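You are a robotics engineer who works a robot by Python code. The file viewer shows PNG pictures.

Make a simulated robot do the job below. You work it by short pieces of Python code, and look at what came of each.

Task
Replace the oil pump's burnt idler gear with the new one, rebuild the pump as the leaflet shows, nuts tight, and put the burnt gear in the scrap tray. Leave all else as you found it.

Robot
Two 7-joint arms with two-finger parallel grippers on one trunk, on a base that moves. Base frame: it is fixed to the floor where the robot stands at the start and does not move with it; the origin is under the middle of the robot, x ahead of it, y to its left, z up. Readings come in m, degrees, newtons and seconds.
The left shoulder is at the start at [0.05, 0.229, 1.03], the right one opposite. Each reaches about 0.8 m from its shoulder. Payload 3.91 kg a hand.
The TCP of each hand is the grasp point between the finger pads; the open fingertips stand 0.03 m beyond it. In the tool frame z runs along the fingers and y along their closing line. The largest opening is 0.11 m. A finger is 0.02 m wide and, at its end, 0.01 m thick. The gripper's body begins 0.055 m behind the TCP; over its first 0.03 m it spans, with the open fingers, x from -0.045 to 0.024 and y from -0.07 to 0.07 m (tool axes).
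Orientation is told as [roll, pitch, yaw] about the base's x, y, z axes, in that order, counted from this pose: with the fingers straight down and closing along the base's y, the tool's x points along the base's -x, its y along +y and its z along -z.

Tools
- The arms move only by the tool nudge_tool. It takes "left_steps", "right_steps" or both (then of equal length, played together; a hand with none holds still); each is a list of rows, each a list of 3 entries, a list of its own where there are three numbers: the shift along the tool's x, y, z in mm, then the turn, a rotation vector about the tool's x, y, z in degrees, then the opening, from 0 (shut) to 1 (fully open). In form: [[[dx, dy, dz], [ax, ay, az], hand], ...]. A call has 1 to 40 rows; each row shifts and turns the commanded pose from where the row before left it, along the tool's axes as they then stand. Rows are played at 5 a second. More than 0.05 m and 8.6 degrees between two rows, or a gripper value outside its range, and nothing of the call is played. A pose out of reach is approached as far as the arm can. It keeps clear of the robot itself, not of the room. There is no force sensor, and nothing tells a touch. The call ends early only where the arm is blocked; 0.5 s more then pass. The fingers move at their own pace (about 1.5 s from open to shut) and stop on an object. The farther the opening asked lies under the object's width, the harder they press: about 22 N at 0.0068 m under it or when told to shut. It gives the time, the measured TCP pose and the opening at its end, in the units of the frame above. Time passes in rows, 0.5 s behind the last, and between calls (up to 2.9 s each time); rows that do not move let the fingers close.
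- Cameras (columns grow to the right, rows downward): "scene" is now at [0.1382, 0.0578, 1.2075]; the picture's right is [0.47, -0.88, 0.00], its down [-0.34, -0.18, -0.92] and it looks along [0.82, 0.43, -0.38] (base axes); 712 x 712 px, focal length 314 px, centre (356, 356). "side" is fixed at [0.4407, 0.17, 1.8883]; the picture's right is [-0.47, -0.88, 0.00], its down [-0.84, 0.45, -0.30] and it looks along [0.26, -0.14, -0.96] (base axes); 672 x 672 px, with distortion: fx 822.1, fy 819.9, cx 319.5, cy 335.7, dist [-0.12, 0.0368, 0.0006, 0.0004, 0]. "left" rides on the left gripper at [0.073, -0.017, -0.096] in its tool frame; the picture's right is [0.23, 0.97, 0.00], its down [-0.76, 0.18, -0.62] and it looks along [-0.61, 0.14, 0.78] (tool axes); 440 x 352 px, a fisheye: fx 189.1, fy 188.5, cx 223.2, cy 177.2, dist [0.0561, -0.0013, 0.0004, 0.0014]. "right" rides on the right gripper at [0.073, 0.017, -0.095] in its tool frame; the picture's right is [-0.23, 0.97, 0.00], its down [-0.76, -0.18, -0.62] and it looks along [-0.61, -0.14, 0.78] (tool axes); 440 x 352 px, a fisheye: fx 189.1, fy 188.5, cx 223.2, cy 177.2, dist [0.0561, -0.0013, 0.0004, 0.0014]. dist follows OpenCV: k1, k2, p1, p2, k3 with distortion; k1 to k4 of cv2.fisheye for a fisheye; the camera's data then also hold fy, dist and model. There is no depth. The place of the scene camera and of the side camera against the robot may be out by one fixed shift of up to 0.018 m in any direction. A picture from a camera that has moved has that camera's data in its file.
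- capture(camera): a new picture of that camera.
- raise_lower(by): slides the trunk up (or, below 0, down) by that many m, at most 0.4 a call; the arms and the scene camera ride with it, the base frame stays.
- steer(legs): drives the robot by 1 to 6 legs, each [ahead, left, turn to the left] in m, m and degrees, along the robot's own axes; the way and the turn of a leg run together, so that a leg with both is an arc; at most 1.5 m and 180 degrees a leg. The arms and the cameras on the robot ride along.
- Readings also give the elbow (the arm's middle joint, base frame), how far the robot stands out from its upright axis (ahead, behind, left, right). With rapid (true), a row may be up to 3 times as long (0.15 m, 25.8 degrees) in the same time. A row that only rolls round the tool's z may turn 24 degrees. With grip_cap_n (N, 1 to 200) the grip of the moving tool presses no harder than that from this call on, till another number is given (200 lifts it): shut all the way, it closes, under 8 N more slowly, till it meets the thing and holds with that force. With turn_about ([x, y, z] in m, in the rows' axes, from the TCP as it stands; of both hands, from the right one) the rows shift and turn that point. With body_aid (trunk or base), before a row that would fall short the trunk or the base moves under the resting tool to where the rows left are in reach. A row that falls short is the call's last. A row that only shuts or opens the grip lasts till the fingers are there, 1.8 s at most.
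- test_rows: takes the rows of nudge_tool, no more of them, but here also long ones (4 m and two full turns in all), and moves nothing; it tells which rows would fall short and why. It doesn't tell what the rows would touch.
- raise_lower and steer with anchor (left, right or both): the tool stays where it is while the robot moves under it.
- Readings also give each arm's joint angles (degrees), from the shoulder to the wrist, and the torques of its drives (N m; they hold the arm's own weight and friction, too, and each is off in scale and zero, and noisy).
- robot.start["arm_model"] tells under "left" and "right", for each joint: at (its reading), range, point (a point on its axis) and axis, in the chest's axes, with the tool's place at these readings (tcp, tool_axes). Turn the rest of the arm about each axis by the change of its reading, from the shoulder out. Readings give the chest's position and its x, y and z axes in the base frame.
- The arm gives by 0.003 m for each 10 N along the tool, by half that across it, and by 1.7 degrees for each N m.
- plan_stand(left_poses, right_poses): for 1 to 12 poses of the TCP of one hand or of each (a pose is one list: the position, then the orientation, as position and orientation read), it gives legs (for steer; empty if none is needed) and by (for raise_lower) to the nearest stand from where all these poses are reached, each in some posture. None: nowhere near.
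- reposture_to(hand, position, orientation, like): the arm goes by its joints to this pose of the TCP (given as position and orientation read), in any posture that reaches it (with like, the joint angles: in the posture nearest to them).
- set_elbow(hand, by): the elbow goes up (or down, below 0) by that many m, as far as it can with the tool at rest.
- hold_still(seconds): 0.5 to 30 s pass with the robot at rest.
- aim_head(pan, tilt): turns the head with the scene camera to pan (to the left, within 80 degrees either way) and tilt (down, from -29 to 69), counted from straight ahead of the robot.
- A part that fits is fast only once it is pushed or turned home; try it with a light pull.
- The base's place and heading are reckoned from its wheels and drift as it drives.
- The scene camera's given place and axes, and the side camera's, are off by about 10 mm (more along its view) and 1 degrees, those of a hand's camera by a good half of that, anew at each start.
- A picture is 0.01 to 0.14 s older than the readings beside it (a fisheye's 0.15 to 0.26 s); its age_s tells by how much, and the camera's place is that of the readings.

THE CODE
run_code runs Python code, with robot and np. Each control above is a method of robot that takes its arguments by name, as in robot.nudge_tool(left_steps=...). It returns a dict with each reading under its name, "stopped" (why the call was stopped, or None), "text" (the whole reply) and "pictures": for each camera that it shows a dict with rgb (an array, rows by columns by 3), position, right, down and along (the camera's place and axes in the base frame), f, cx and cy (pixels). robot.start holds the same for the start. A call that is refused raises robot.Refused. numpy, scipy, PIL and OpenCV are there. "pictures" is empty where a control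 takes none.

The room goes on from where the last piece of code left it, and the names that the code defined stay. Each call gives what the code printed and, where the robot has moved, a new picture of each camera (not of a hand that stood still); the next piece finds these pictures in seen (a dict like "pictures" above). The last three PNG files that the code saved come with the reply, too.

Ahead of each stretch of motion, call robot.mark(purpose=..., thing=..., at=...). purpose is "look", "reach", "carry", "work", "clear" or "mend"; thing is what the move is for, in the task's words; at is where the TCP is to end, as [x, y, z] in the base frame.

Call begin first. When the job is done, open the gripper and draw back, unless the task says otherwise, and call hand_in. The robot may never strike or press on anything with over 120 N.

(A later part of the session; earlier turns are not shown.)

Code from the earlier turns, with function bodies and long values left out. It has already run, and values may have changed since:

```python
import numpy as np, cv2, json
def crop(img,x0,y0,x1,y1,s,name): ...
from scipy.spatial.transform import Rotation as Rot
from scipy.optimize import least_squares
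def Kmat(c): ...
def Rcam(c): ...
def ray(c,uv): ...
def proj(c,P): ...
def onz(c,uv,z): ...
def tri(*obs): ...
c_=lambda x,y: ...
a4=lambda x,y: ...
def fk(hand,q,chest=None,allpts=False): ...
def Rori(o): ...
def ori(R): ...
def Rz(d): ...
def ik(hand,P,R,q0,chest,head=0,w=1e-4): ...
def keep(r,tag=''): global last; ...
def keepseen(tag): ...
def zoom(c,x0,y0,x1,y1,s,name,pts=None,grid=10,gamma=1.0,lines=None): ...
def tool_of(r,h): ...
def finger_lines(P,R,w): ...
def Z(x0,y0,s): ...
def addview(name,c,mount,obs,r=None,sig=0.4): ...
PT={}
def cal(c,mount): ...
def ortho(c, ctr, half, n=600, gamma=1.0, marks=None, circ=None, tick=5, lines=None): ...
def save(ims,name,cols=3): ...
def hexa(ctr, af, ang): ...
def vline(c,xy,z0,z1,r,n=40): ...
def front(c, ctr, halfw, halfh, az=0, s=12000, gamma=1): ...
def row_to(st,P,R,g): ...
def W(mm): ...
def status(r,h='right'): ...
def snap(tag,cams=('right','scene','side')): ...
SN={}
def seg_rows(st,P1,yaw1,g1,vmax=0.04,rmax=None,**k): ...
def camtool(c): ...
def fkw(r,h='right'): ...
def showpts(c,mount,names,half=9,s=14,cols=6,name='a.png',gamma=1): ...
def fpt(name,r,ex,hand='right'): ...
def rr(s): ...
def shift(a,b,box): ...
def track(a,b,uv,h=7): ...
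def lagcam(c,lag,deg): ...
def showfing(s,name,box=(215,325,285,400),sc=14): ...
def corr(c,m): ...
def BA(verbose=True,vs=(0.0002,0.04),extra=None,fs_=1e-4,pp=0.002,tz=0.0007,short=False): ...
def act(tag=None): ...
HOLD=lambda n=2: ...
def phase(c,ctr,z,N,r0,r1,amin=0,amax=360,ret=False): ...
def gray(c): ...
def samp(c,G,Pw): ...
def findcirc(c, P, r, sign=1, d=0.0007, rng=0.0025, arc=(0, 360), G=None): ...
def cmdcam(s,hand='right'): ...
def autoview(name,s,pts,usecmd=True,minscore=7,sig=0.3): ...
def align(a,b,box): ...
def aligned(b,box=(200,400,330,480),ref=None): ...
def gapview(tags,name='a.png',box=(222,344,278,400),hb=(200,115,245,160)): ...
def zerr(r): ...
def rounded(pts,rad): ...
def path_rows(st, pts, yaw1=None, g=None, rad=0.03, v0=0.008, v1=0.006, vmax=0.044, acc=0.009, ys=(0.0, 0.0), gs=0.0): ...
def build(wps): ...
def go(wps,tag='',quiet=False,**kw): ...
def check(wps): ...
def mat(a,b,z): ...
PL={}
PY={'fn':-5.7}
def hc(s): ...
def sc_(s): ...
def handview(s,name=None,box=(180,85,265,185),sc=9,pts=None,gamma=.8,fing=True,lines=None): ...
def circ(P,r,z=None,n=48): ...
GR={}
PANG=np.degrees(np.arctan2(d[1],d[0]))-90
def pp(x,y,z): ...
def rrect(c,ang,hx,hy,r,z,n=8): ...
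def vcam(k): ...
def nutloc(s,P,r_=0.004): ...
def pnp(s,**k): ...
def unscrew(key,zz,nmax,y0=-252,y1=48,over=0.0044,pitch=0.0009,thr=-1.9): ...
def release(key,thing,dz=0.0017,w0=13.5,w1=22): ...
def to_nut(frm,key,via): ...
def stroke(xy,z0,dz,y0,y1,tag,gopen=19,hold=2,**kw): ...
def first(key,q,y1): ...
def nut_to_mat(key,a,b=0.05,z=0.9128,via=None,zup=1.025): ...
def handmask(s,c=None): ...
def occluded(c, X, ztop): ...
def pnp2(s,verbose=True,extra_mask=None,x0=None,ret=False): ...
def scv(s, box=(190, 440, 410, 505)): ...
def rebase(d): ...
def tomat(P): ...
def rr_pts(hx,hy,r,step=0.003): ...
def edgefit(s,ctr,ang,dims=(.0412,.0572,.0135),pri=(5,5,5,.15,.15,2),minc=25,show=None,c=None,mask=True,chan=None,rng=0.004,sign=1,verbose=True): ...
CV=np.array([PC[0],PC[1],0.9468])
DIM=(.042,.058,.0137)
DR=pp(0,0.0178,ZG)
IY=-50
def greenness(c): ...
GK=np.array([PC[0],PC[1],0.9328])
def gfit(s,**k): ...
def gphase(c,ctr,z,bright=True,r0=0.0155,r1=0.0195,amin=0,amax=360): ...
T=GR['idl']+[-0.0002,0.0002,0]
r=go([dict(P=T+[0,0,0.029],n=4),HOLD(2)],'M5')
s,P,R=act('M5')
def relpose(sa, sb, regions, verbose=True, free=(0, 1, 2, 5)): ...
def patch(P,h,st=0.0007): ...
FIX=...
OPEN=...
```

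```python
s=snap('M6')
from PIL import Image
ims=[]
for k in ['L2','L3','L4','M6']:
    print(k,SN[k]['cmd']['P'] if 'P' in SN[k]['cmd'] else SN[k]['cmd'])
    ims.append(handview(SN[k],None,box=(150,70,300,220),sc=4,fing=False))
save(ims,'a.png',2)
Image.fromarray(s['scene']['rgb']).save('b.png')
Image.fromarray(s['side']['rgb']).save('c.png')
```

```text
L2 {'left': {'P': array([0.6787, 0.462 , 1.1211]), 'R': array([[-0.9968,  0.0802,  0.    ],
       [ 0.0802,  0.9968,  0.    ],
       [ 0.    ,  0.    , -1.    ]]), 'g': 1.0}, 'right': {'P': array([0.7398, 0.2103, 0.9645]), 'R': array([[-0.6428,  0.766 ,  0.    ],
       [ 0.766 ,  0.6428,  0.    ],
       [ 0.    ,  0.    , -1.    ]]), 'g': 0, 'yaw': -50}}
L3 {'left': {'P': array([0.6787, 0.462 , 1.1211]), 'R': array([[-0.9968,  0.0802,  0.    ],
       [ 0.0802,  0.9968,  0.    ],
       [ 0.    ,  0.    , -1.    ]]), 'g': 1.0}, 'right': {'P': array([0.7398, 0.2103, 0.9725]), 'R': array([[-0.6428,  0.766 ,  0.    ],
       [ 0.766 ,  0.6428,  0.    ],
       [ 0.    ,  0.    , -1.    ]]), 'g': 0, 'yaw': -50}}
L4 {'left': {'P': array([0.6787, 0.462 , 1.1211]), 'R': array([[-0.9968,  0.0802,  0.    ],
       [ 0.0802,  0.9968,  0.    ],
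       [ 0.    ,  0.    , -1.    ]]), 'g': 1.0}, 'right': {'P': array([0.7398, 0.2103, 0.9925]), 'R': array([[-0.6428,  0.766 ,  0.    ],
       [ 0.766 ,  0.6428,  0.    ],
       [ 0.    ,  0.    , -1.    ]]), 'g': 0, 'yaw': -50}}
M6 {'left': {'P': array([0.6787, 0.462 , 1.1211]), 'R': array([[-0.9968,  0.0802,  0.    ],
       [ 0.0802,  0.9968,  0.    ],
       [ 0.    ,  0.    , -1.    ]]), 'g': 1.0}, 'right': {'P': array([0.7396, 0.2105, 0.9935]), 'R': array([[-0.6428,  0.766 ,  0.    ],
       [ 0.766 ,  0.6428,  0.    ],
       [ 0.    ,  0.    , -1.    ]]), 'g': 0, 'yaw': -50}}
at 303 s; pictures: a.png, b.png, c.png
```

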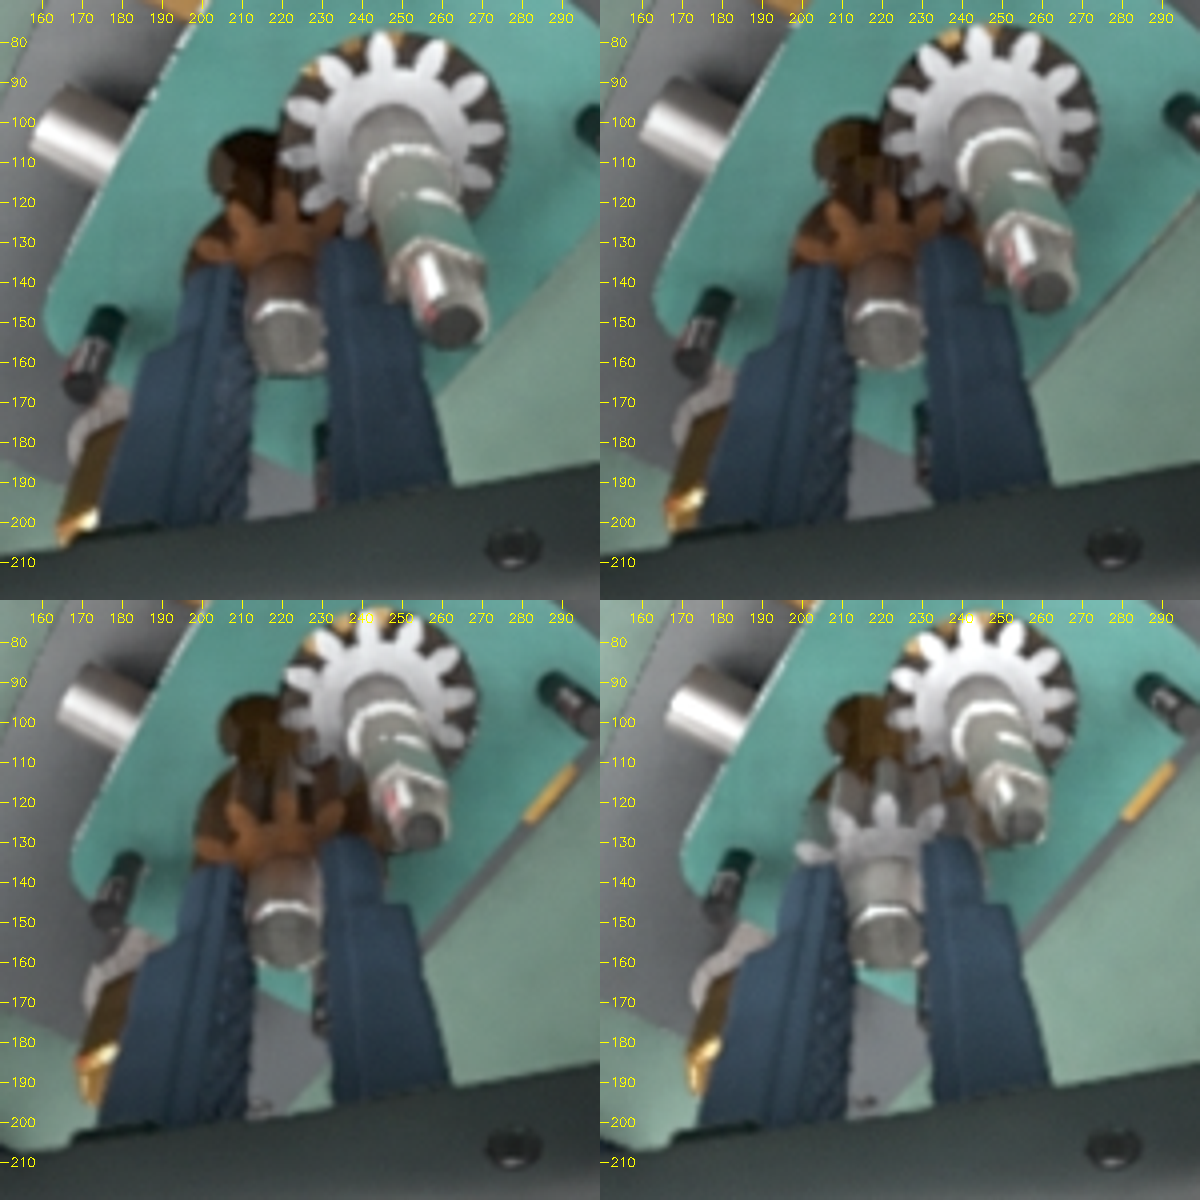

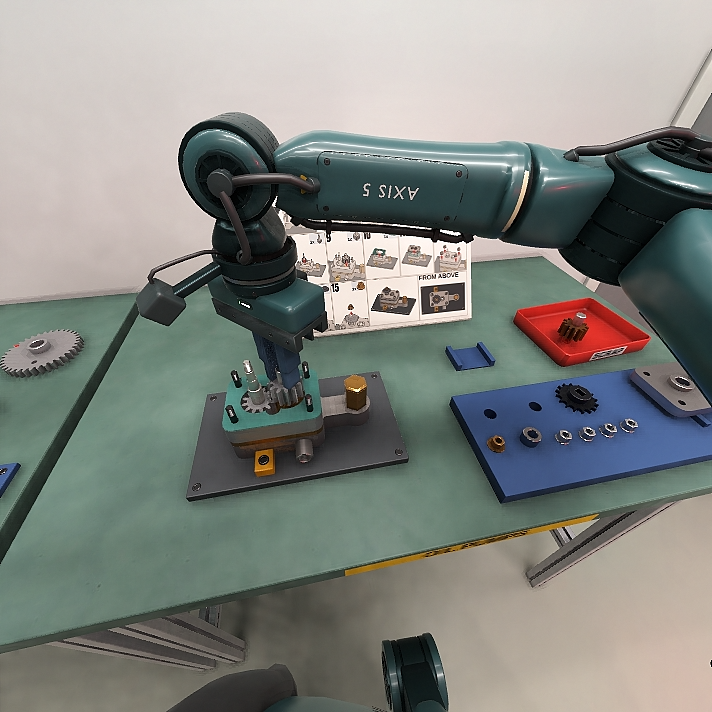

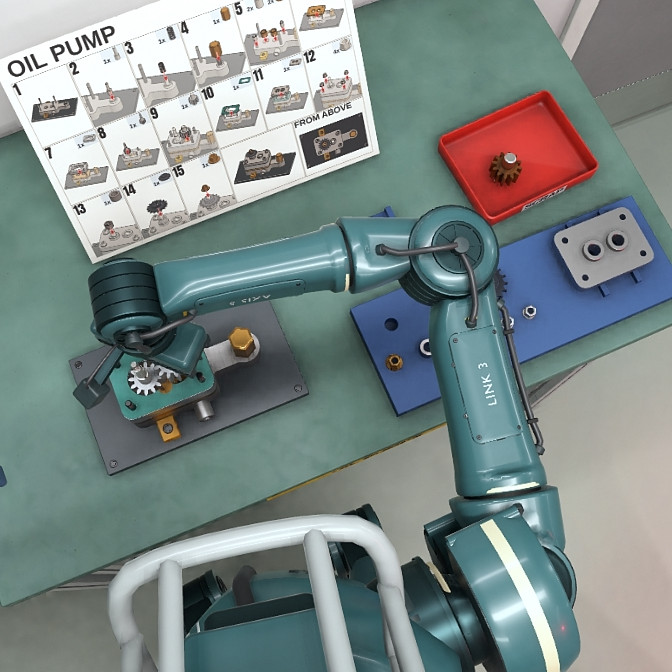

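```python
c=s['side']
zoom(c,40,60,390,275,4,'a.png',grid=0)
zoom(s['scene'],200,340,390,480,7,'b.png')
zoom(c,100,330,240,440,8,'c.png')
print(relpose(SN['L3'],s,FIX)); print(relpose(SN['L2'],s,FIX));print(relpose(SN['L3'],s,OPEN)); print(relpose(SN['L2'],s,OPEN))
```

```text
relpose 6 [-0.77  0.35  1.15 -0.21] rms 0.33
[-0.7749  0.3467  1.1494 -0.2075]
   relpose 6 [-0.78  0.2   1.01 -0.13] rms 0.39
[-0.7834  0.196   1.0137 -0.1274]
   relpose 13 [-0.86  0.42  1.11 -0.2 ] rms 0.32
[-0.8589  0.4194  1.106  -0.2035]
   relpose 13 [-0.95  0.21  0.89 -0.14] rms 0.37
[-0.9484  0.2096  0.8888 -0.1449]
at 303 s; pictures: a.png, b.png, c.png
```

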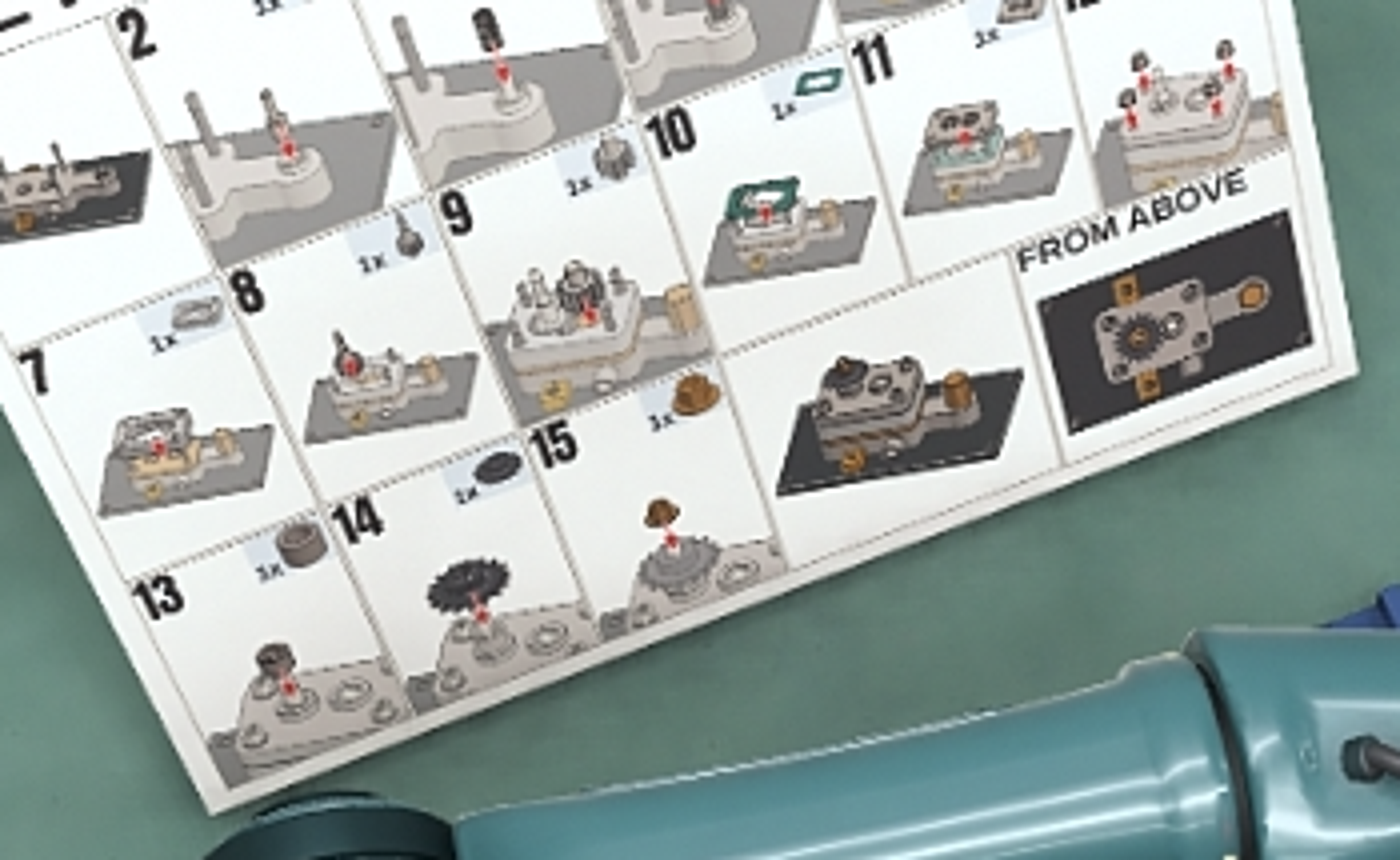

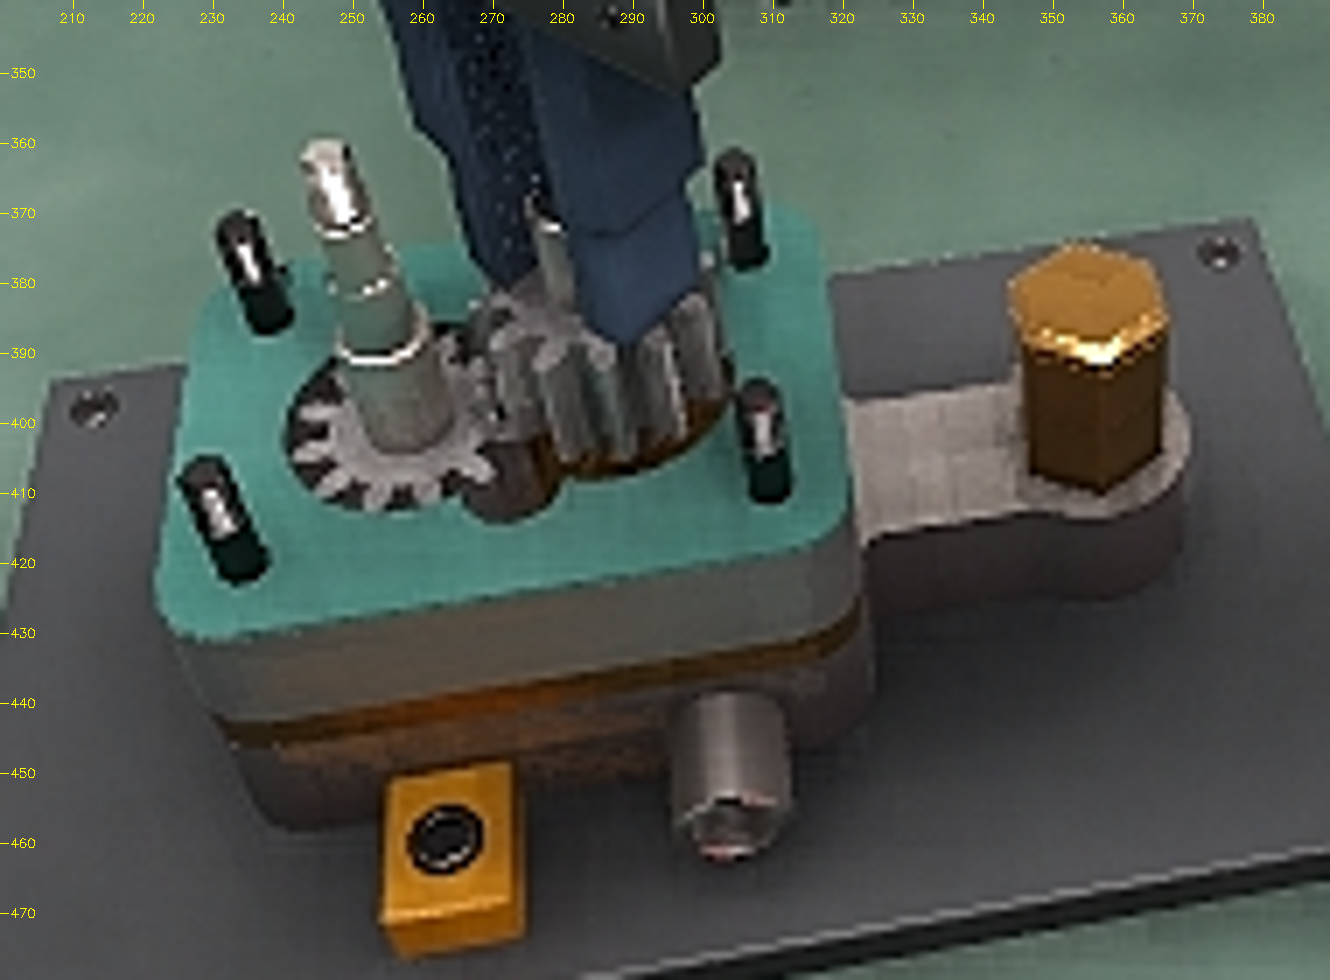

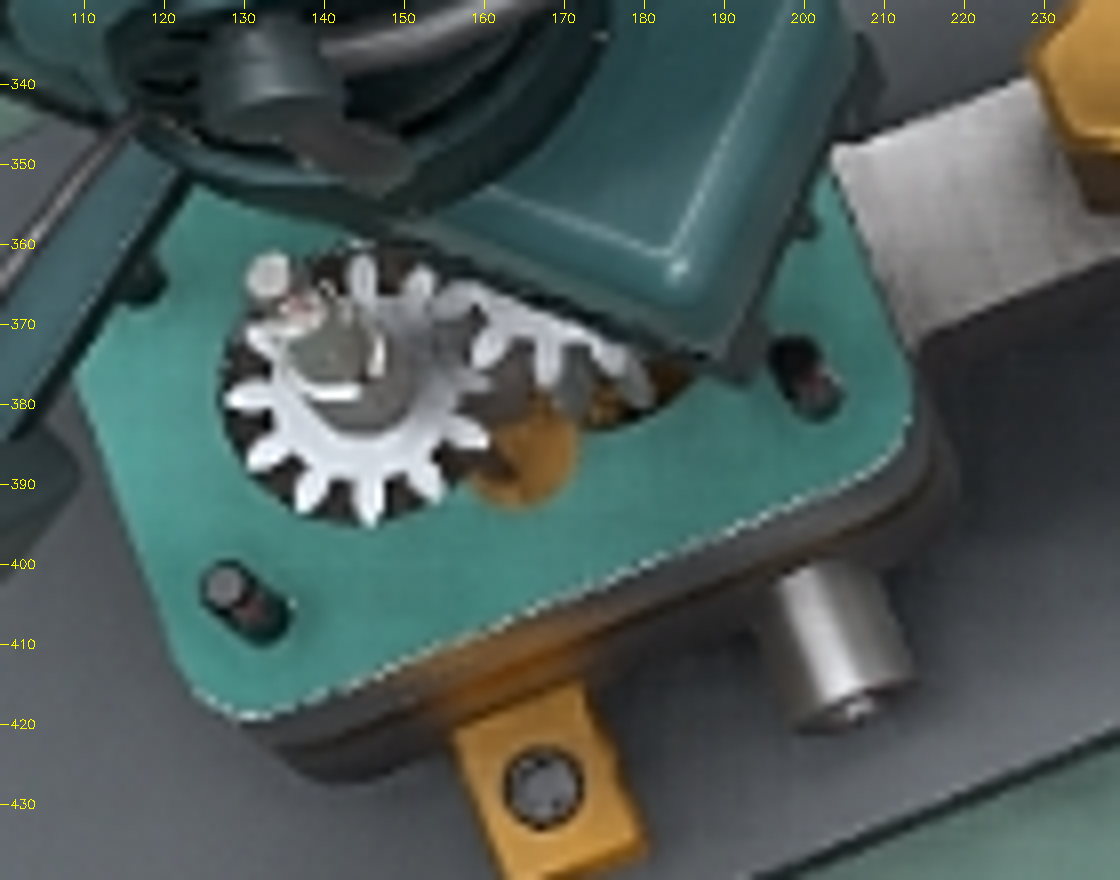

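```python
rebase([-0.85,0.3,1.05])
T=np.array([0.7396,0.2105,0.9645])
robot.mark(purpose='carry',thing='new idler gear',at=[*T])
r=go([dict(P=T+[0,0,0.0275],n=1),dict(P=T+[0,0,0.021],n=4),HOLD(2)],'N1'); s=snap('N1'); print(zerr(r),r['right_joint torques'],SN['M5']['r']['right_joint torques'])
relpose(SN['L3'],s,FIX);relpose(SN['L3'],s,OPEN)
save([handview(SN[k],None,box=(170,70,290,190),sc=5,fing=False) for k in ['M6','N1']],'a.png',2)
zoom(s['scene'],200,340,390,480,7,'b.png')
```

```text
t304.9 r P[0.7409 0.2103 0.9839] err_mm[ 1.3 -0.2 -1.6] err_deg[ 0.   0.  -0.3] w15.2 q[ 99  16 -88  96 -81  94 -54]
[-1.6    -2.3668 -1.701 ] [10.19, 1.26, 6.51, -0.67, -0.04, 0.04, -0.06] [10.65, 1.35, 6.57, -0.59, 0.08, 0.09, 0.0]
   relpose 6 [-0.21  0.33 -0.73 -0.18] rms 0.31
   relpose 13 [-0.23  0.3  -0.76 -0.2 ] rms 0.28
at 305 s; pictures: scene, right, side, a.png, b.png
```

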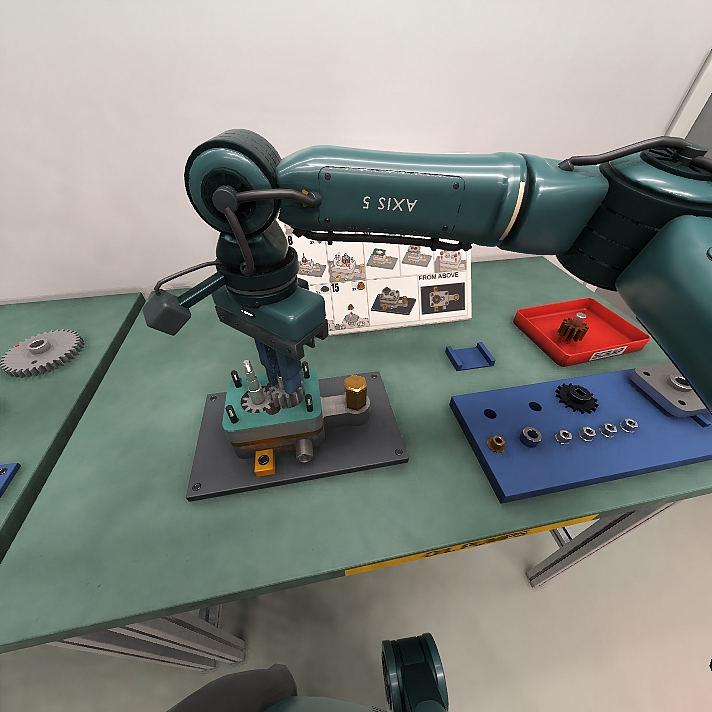

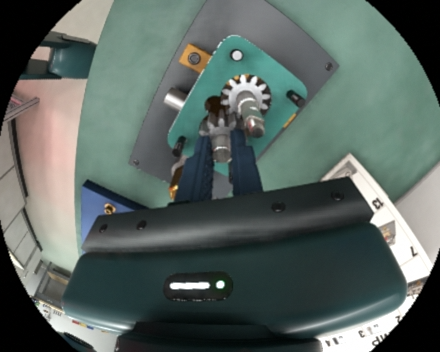

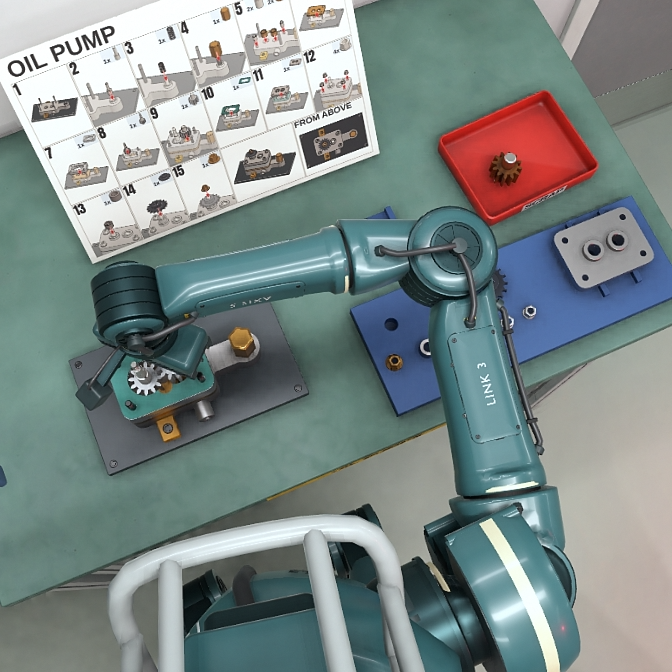

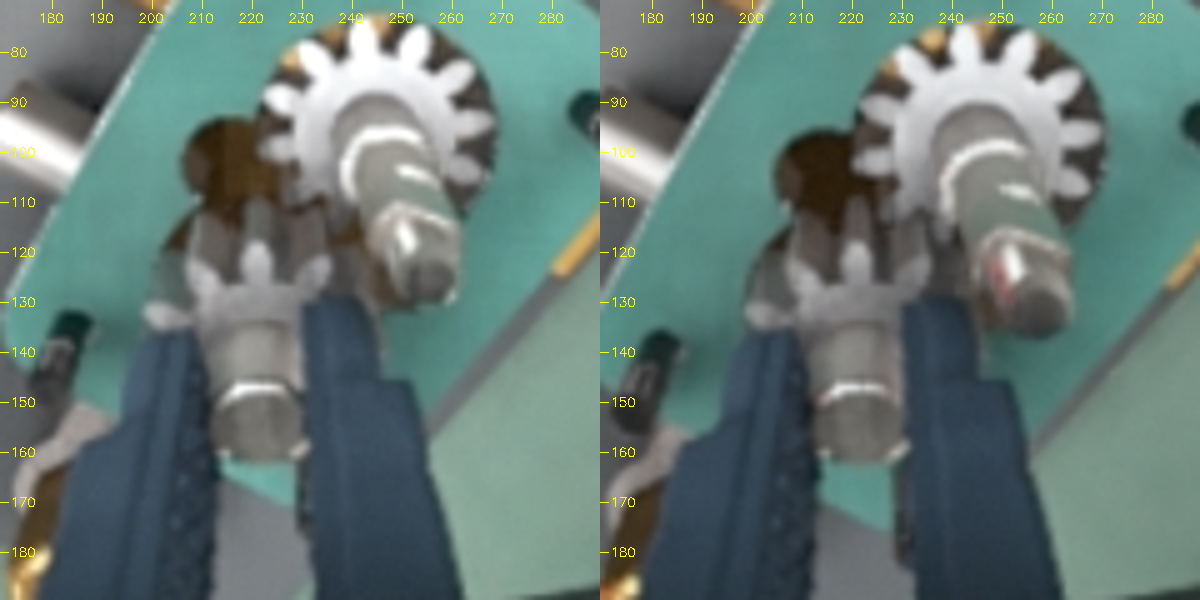

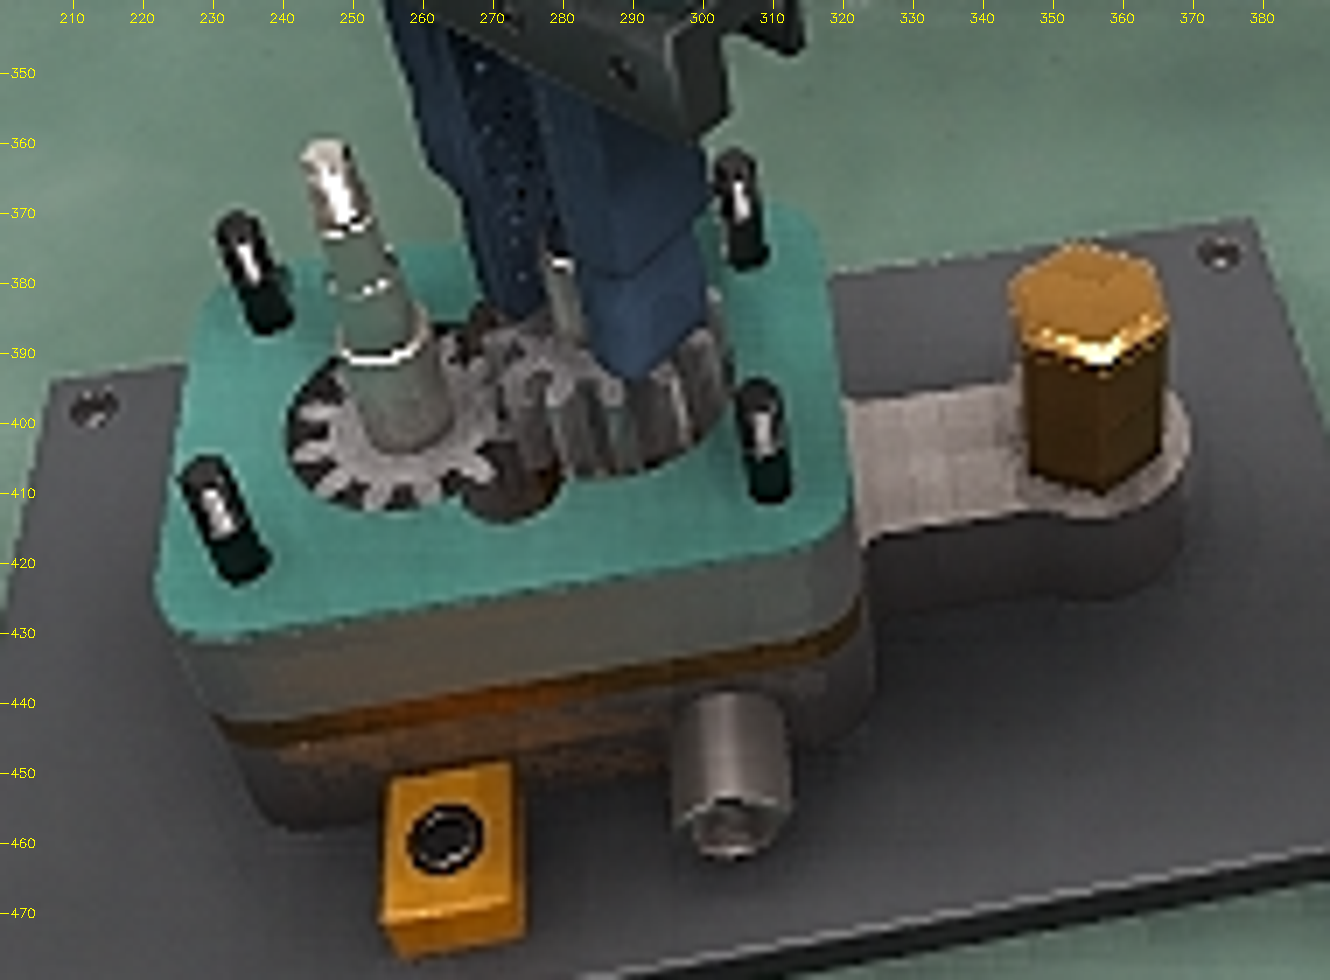

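```python
r=go([dict(P=T+[0,0,0.008],n=6),HOLD(1)],'N2'); s=snap('N2'); e=zerr(r); print(e,r['right_joint torques'])
relpose(SN['L3'],s,FIX)
save([handview(SN[k],None,box=(170,70,290,190),sc=5,fing=False) for k in ['L3','N2']],'a.png',2)
```

```text
t306.6 r P[0.7415 0.2098 0.9717] err_mm[ 1.9 -0.7 -0.8] err_deg[ 0.1  0.2 -0.1] w15.2 q[ 98  16 -88  96 -82  93 -54]
[-0.8    -0.9243 -0.9237] [9.93, 2.17, 6.12, -0.87, -0.41, 0.19, -0.01]
   relpose 6 [ 0.05  1.01  0.56 -0.1 ] rms 0.17
at 307 s; pictures: scene, right, side, a.png
```

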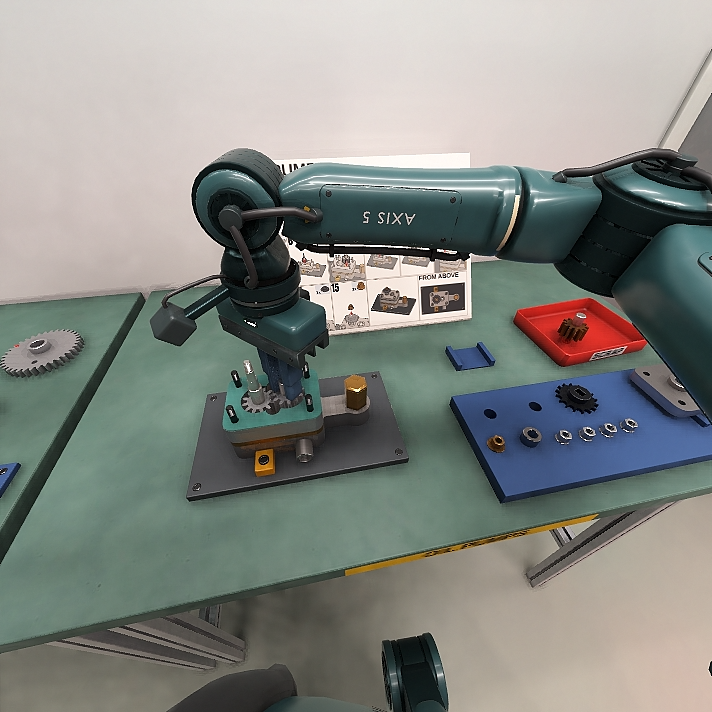

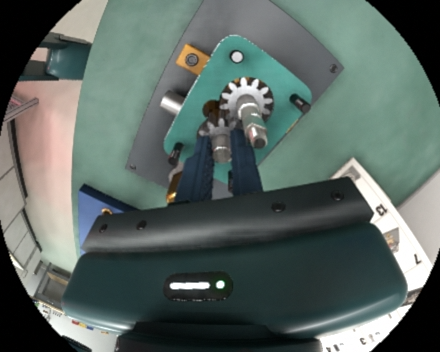

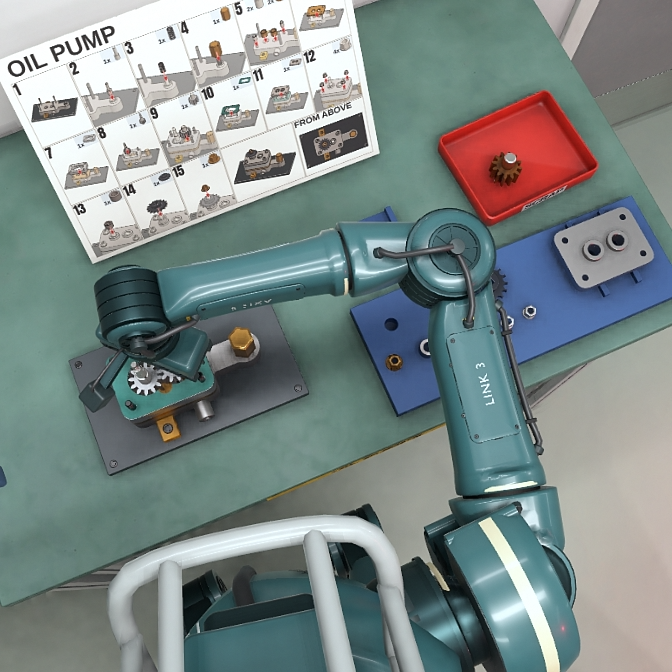

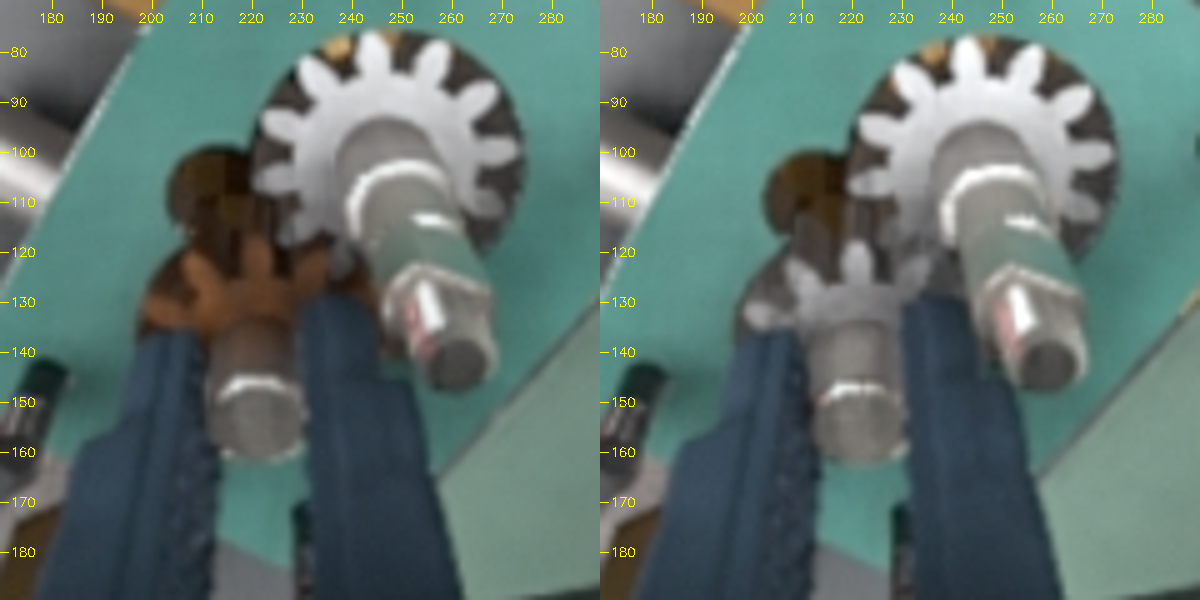

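```python
r=go([dict(P=T+[0,-0.0002,-0.0015],n=5),HOLD(1)],'N3'); s=snap('N3'); e=zerr(r); print(e,r['right_joint torques'])
relpose(SN['L2'],s,FIX)
save([handview(SN[k],None,box=(170,70,290,190),sc=5,fing=False) for k in ['L2','N3']],'a.png',2)
save([zoom(SN[k]['scene'],230,360,330,440,7,None) for k in ['L2','N3']],'b.png',2)
for k in ['K1','K2','K3','K3b','K4','K5','K6','K7','cov_rel']: print(k,SN[k]['cmd']['right']['P'],SN[k]['cmd']['right']['yaw'],SN[k]['r']['right_gripper_width'],SN[k]['r']['right_position'])
```

```text
t308.0 r P[0.7407 0.2092 0.963 ] err_mm[ 1.1 -1.1 -0. ] err_deg[ 0.1 -0.2  0. ] w15.2 q[ 97  16 -89  96 -83  92 -54]
[-0.      0.388   0.7608] [8.85, 1.11, 4.86, -0.13, -0.24, -0.12, -0.04]
   relpose 6 [ 0.19  0.52  2.04 -0.2 ] rms 0.17
K1 [0.7417 0.2276 0.995 ] -95.52468978073347 0.0957 [0.7437, 0.2288, 0.996]
K2 [0.7413 0.2276 0.965 ] -95.52468978073347 0.0836 [0.742, 0.2256, 0.9636]
K3 [0.7413 0.2276 0.976 ] -95.52468978073347 0.0836 [0.7419, 0.2263, 0.9745]
K3b [0.7413 0.2276 0.995 ] -95.52468978073347 0.0836 [0.7424, 0.2271, 0.9932]
K4 [0.7413 0.2276 1.043 ] -95.52468978073347 0.0836 [0.743, 0.2284, 1.0417]
K5 [ 0.6261 -0.3504  0.9325] -95.52468978073347 0.0836 [0.6276, -0.3517, 0.9302]
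K6 [ 0.6261 -0.3504  0.9205] -95.52468978073347 0.0836 [0.6282, -0.3512, 0.9186]
K7 [ 0.6261 -0.3504  0.918 ] -95.52468978073347 0.0836 [0.6282, -0.3512, 0.9186]
cov_rel [ 0.6261 -0.3504  0.92  ] -95.52468978073347 0.0948 [0.628, -0.351, 0.9178]
at 308 s; pictures: scene, right, side, a.png, b.png
```

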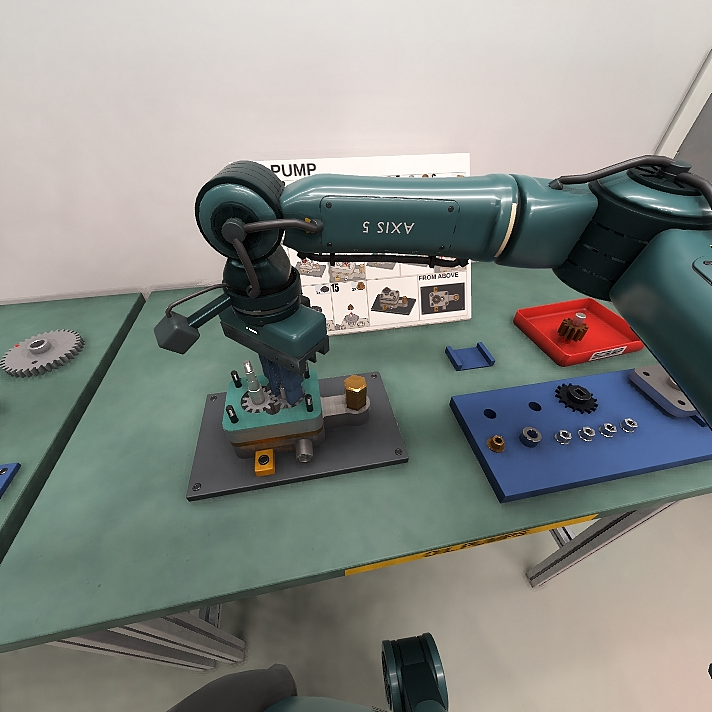

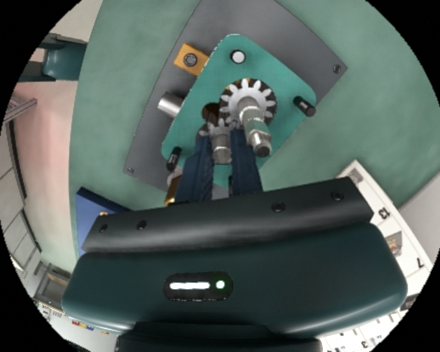

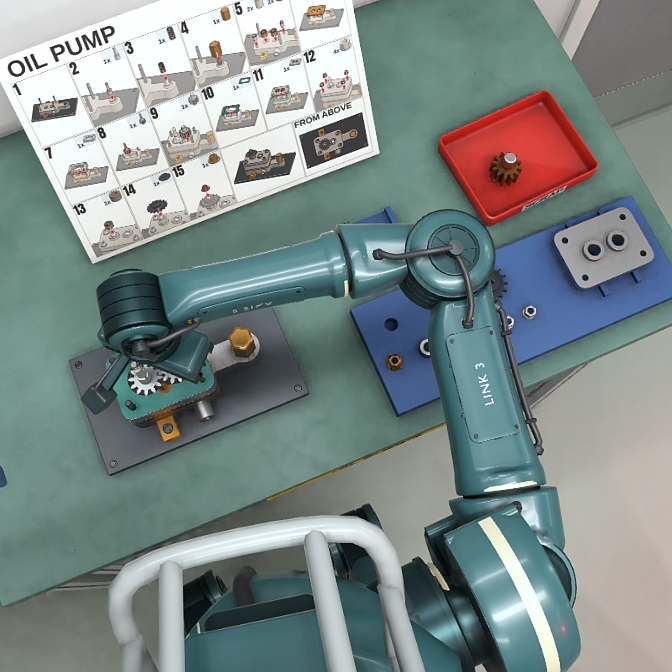

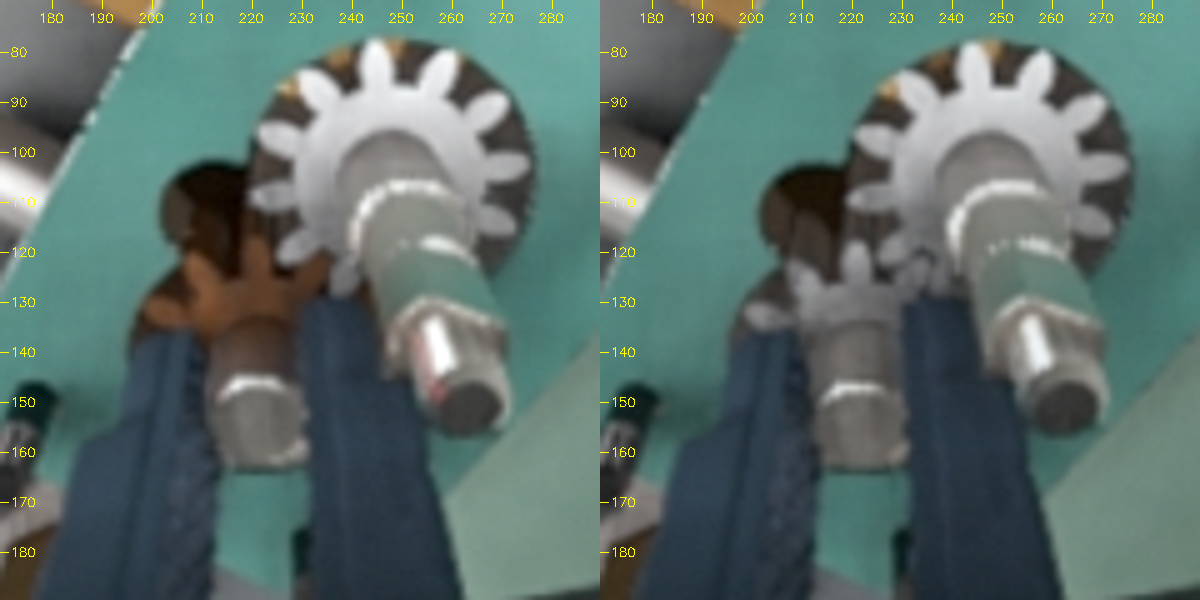

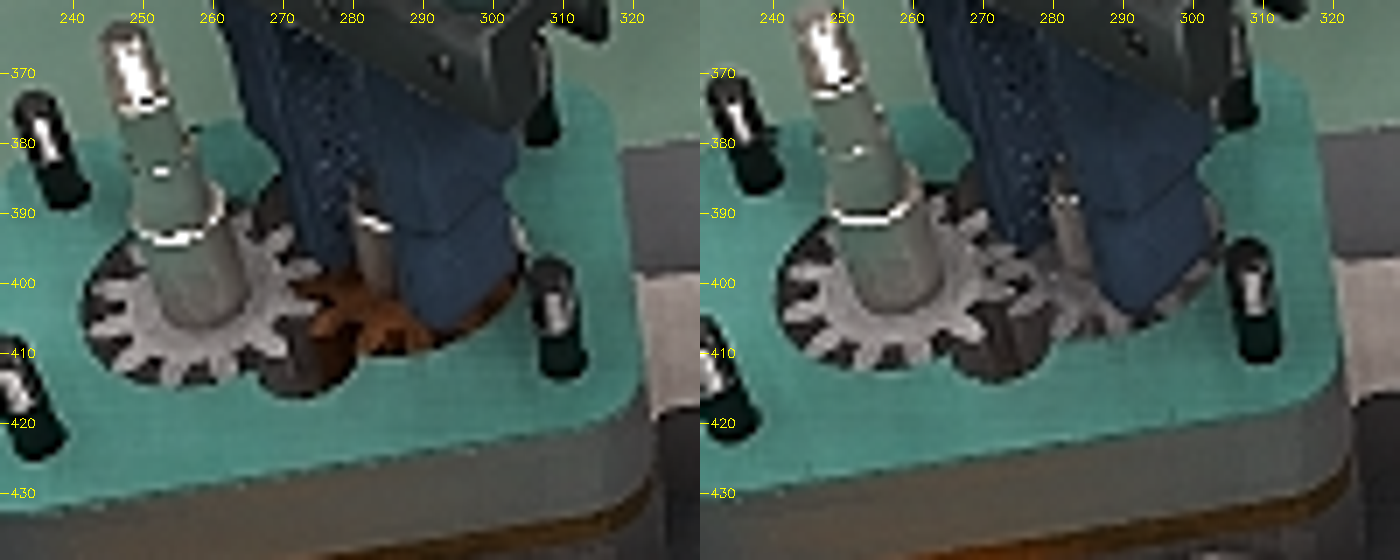

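```python
robot.mark(purpose='clear',thing='new idler gear',at=[T[0],T[1],1.0])
r=go([dict(P=T+[0,-0.0002,-0.0005],g=W(25),n=1)],'new_rel'); s=snap('new_rel'); print(zerr(r))
C=PL['cov']; CY=float(PY['cov'])
robot.mark(purpose='reach',thing='cover',at=list(C))
wp=[dict(path=[[T[0],T[1],1.045],[0.66,-0.10,1.03],[C[0],C[1],0.99],[C[0],C[1],0.95]],yaw=CY,ys=(0.08,0.05),g=W(96),gs=0.10,rad=0.03,v0=0.005),HOLD(2)]
r=go(wp,'P1'); s=snap('P1'); print(zerr(r))
zoom(s['side'],100,330,240,440,8,'c.png'); zoom(s['scene'],200,340,390,480,7,'b.png')
print(CV,DIM)
```

```text
t308.6 r P[0.7412 0.2101 0.9627] err_mm[ 1.6 -0.2 -1.3] err_deg[ 0.  -0.5  0.1] w25.0 q[ 97  16 -89  96 -83  92 -54]
[-1.3    -0.9962 -0.6253]
t313.1 r P[ 0.6251 -0.3527  0.9477] err_mm[-1.  -2.3 -2.3] err_deg[ 0.1 -0.1  0.4] w95.6 q[ 89  93 -82  90 -90  97 -92]
[-2.3    -2.9562 -1.3543]
[0.7417 0.2276 0.9468] (0.042, 0.058, 0.0137)
at 313 s; pictures: scene, right, side, c.png, b.png
```

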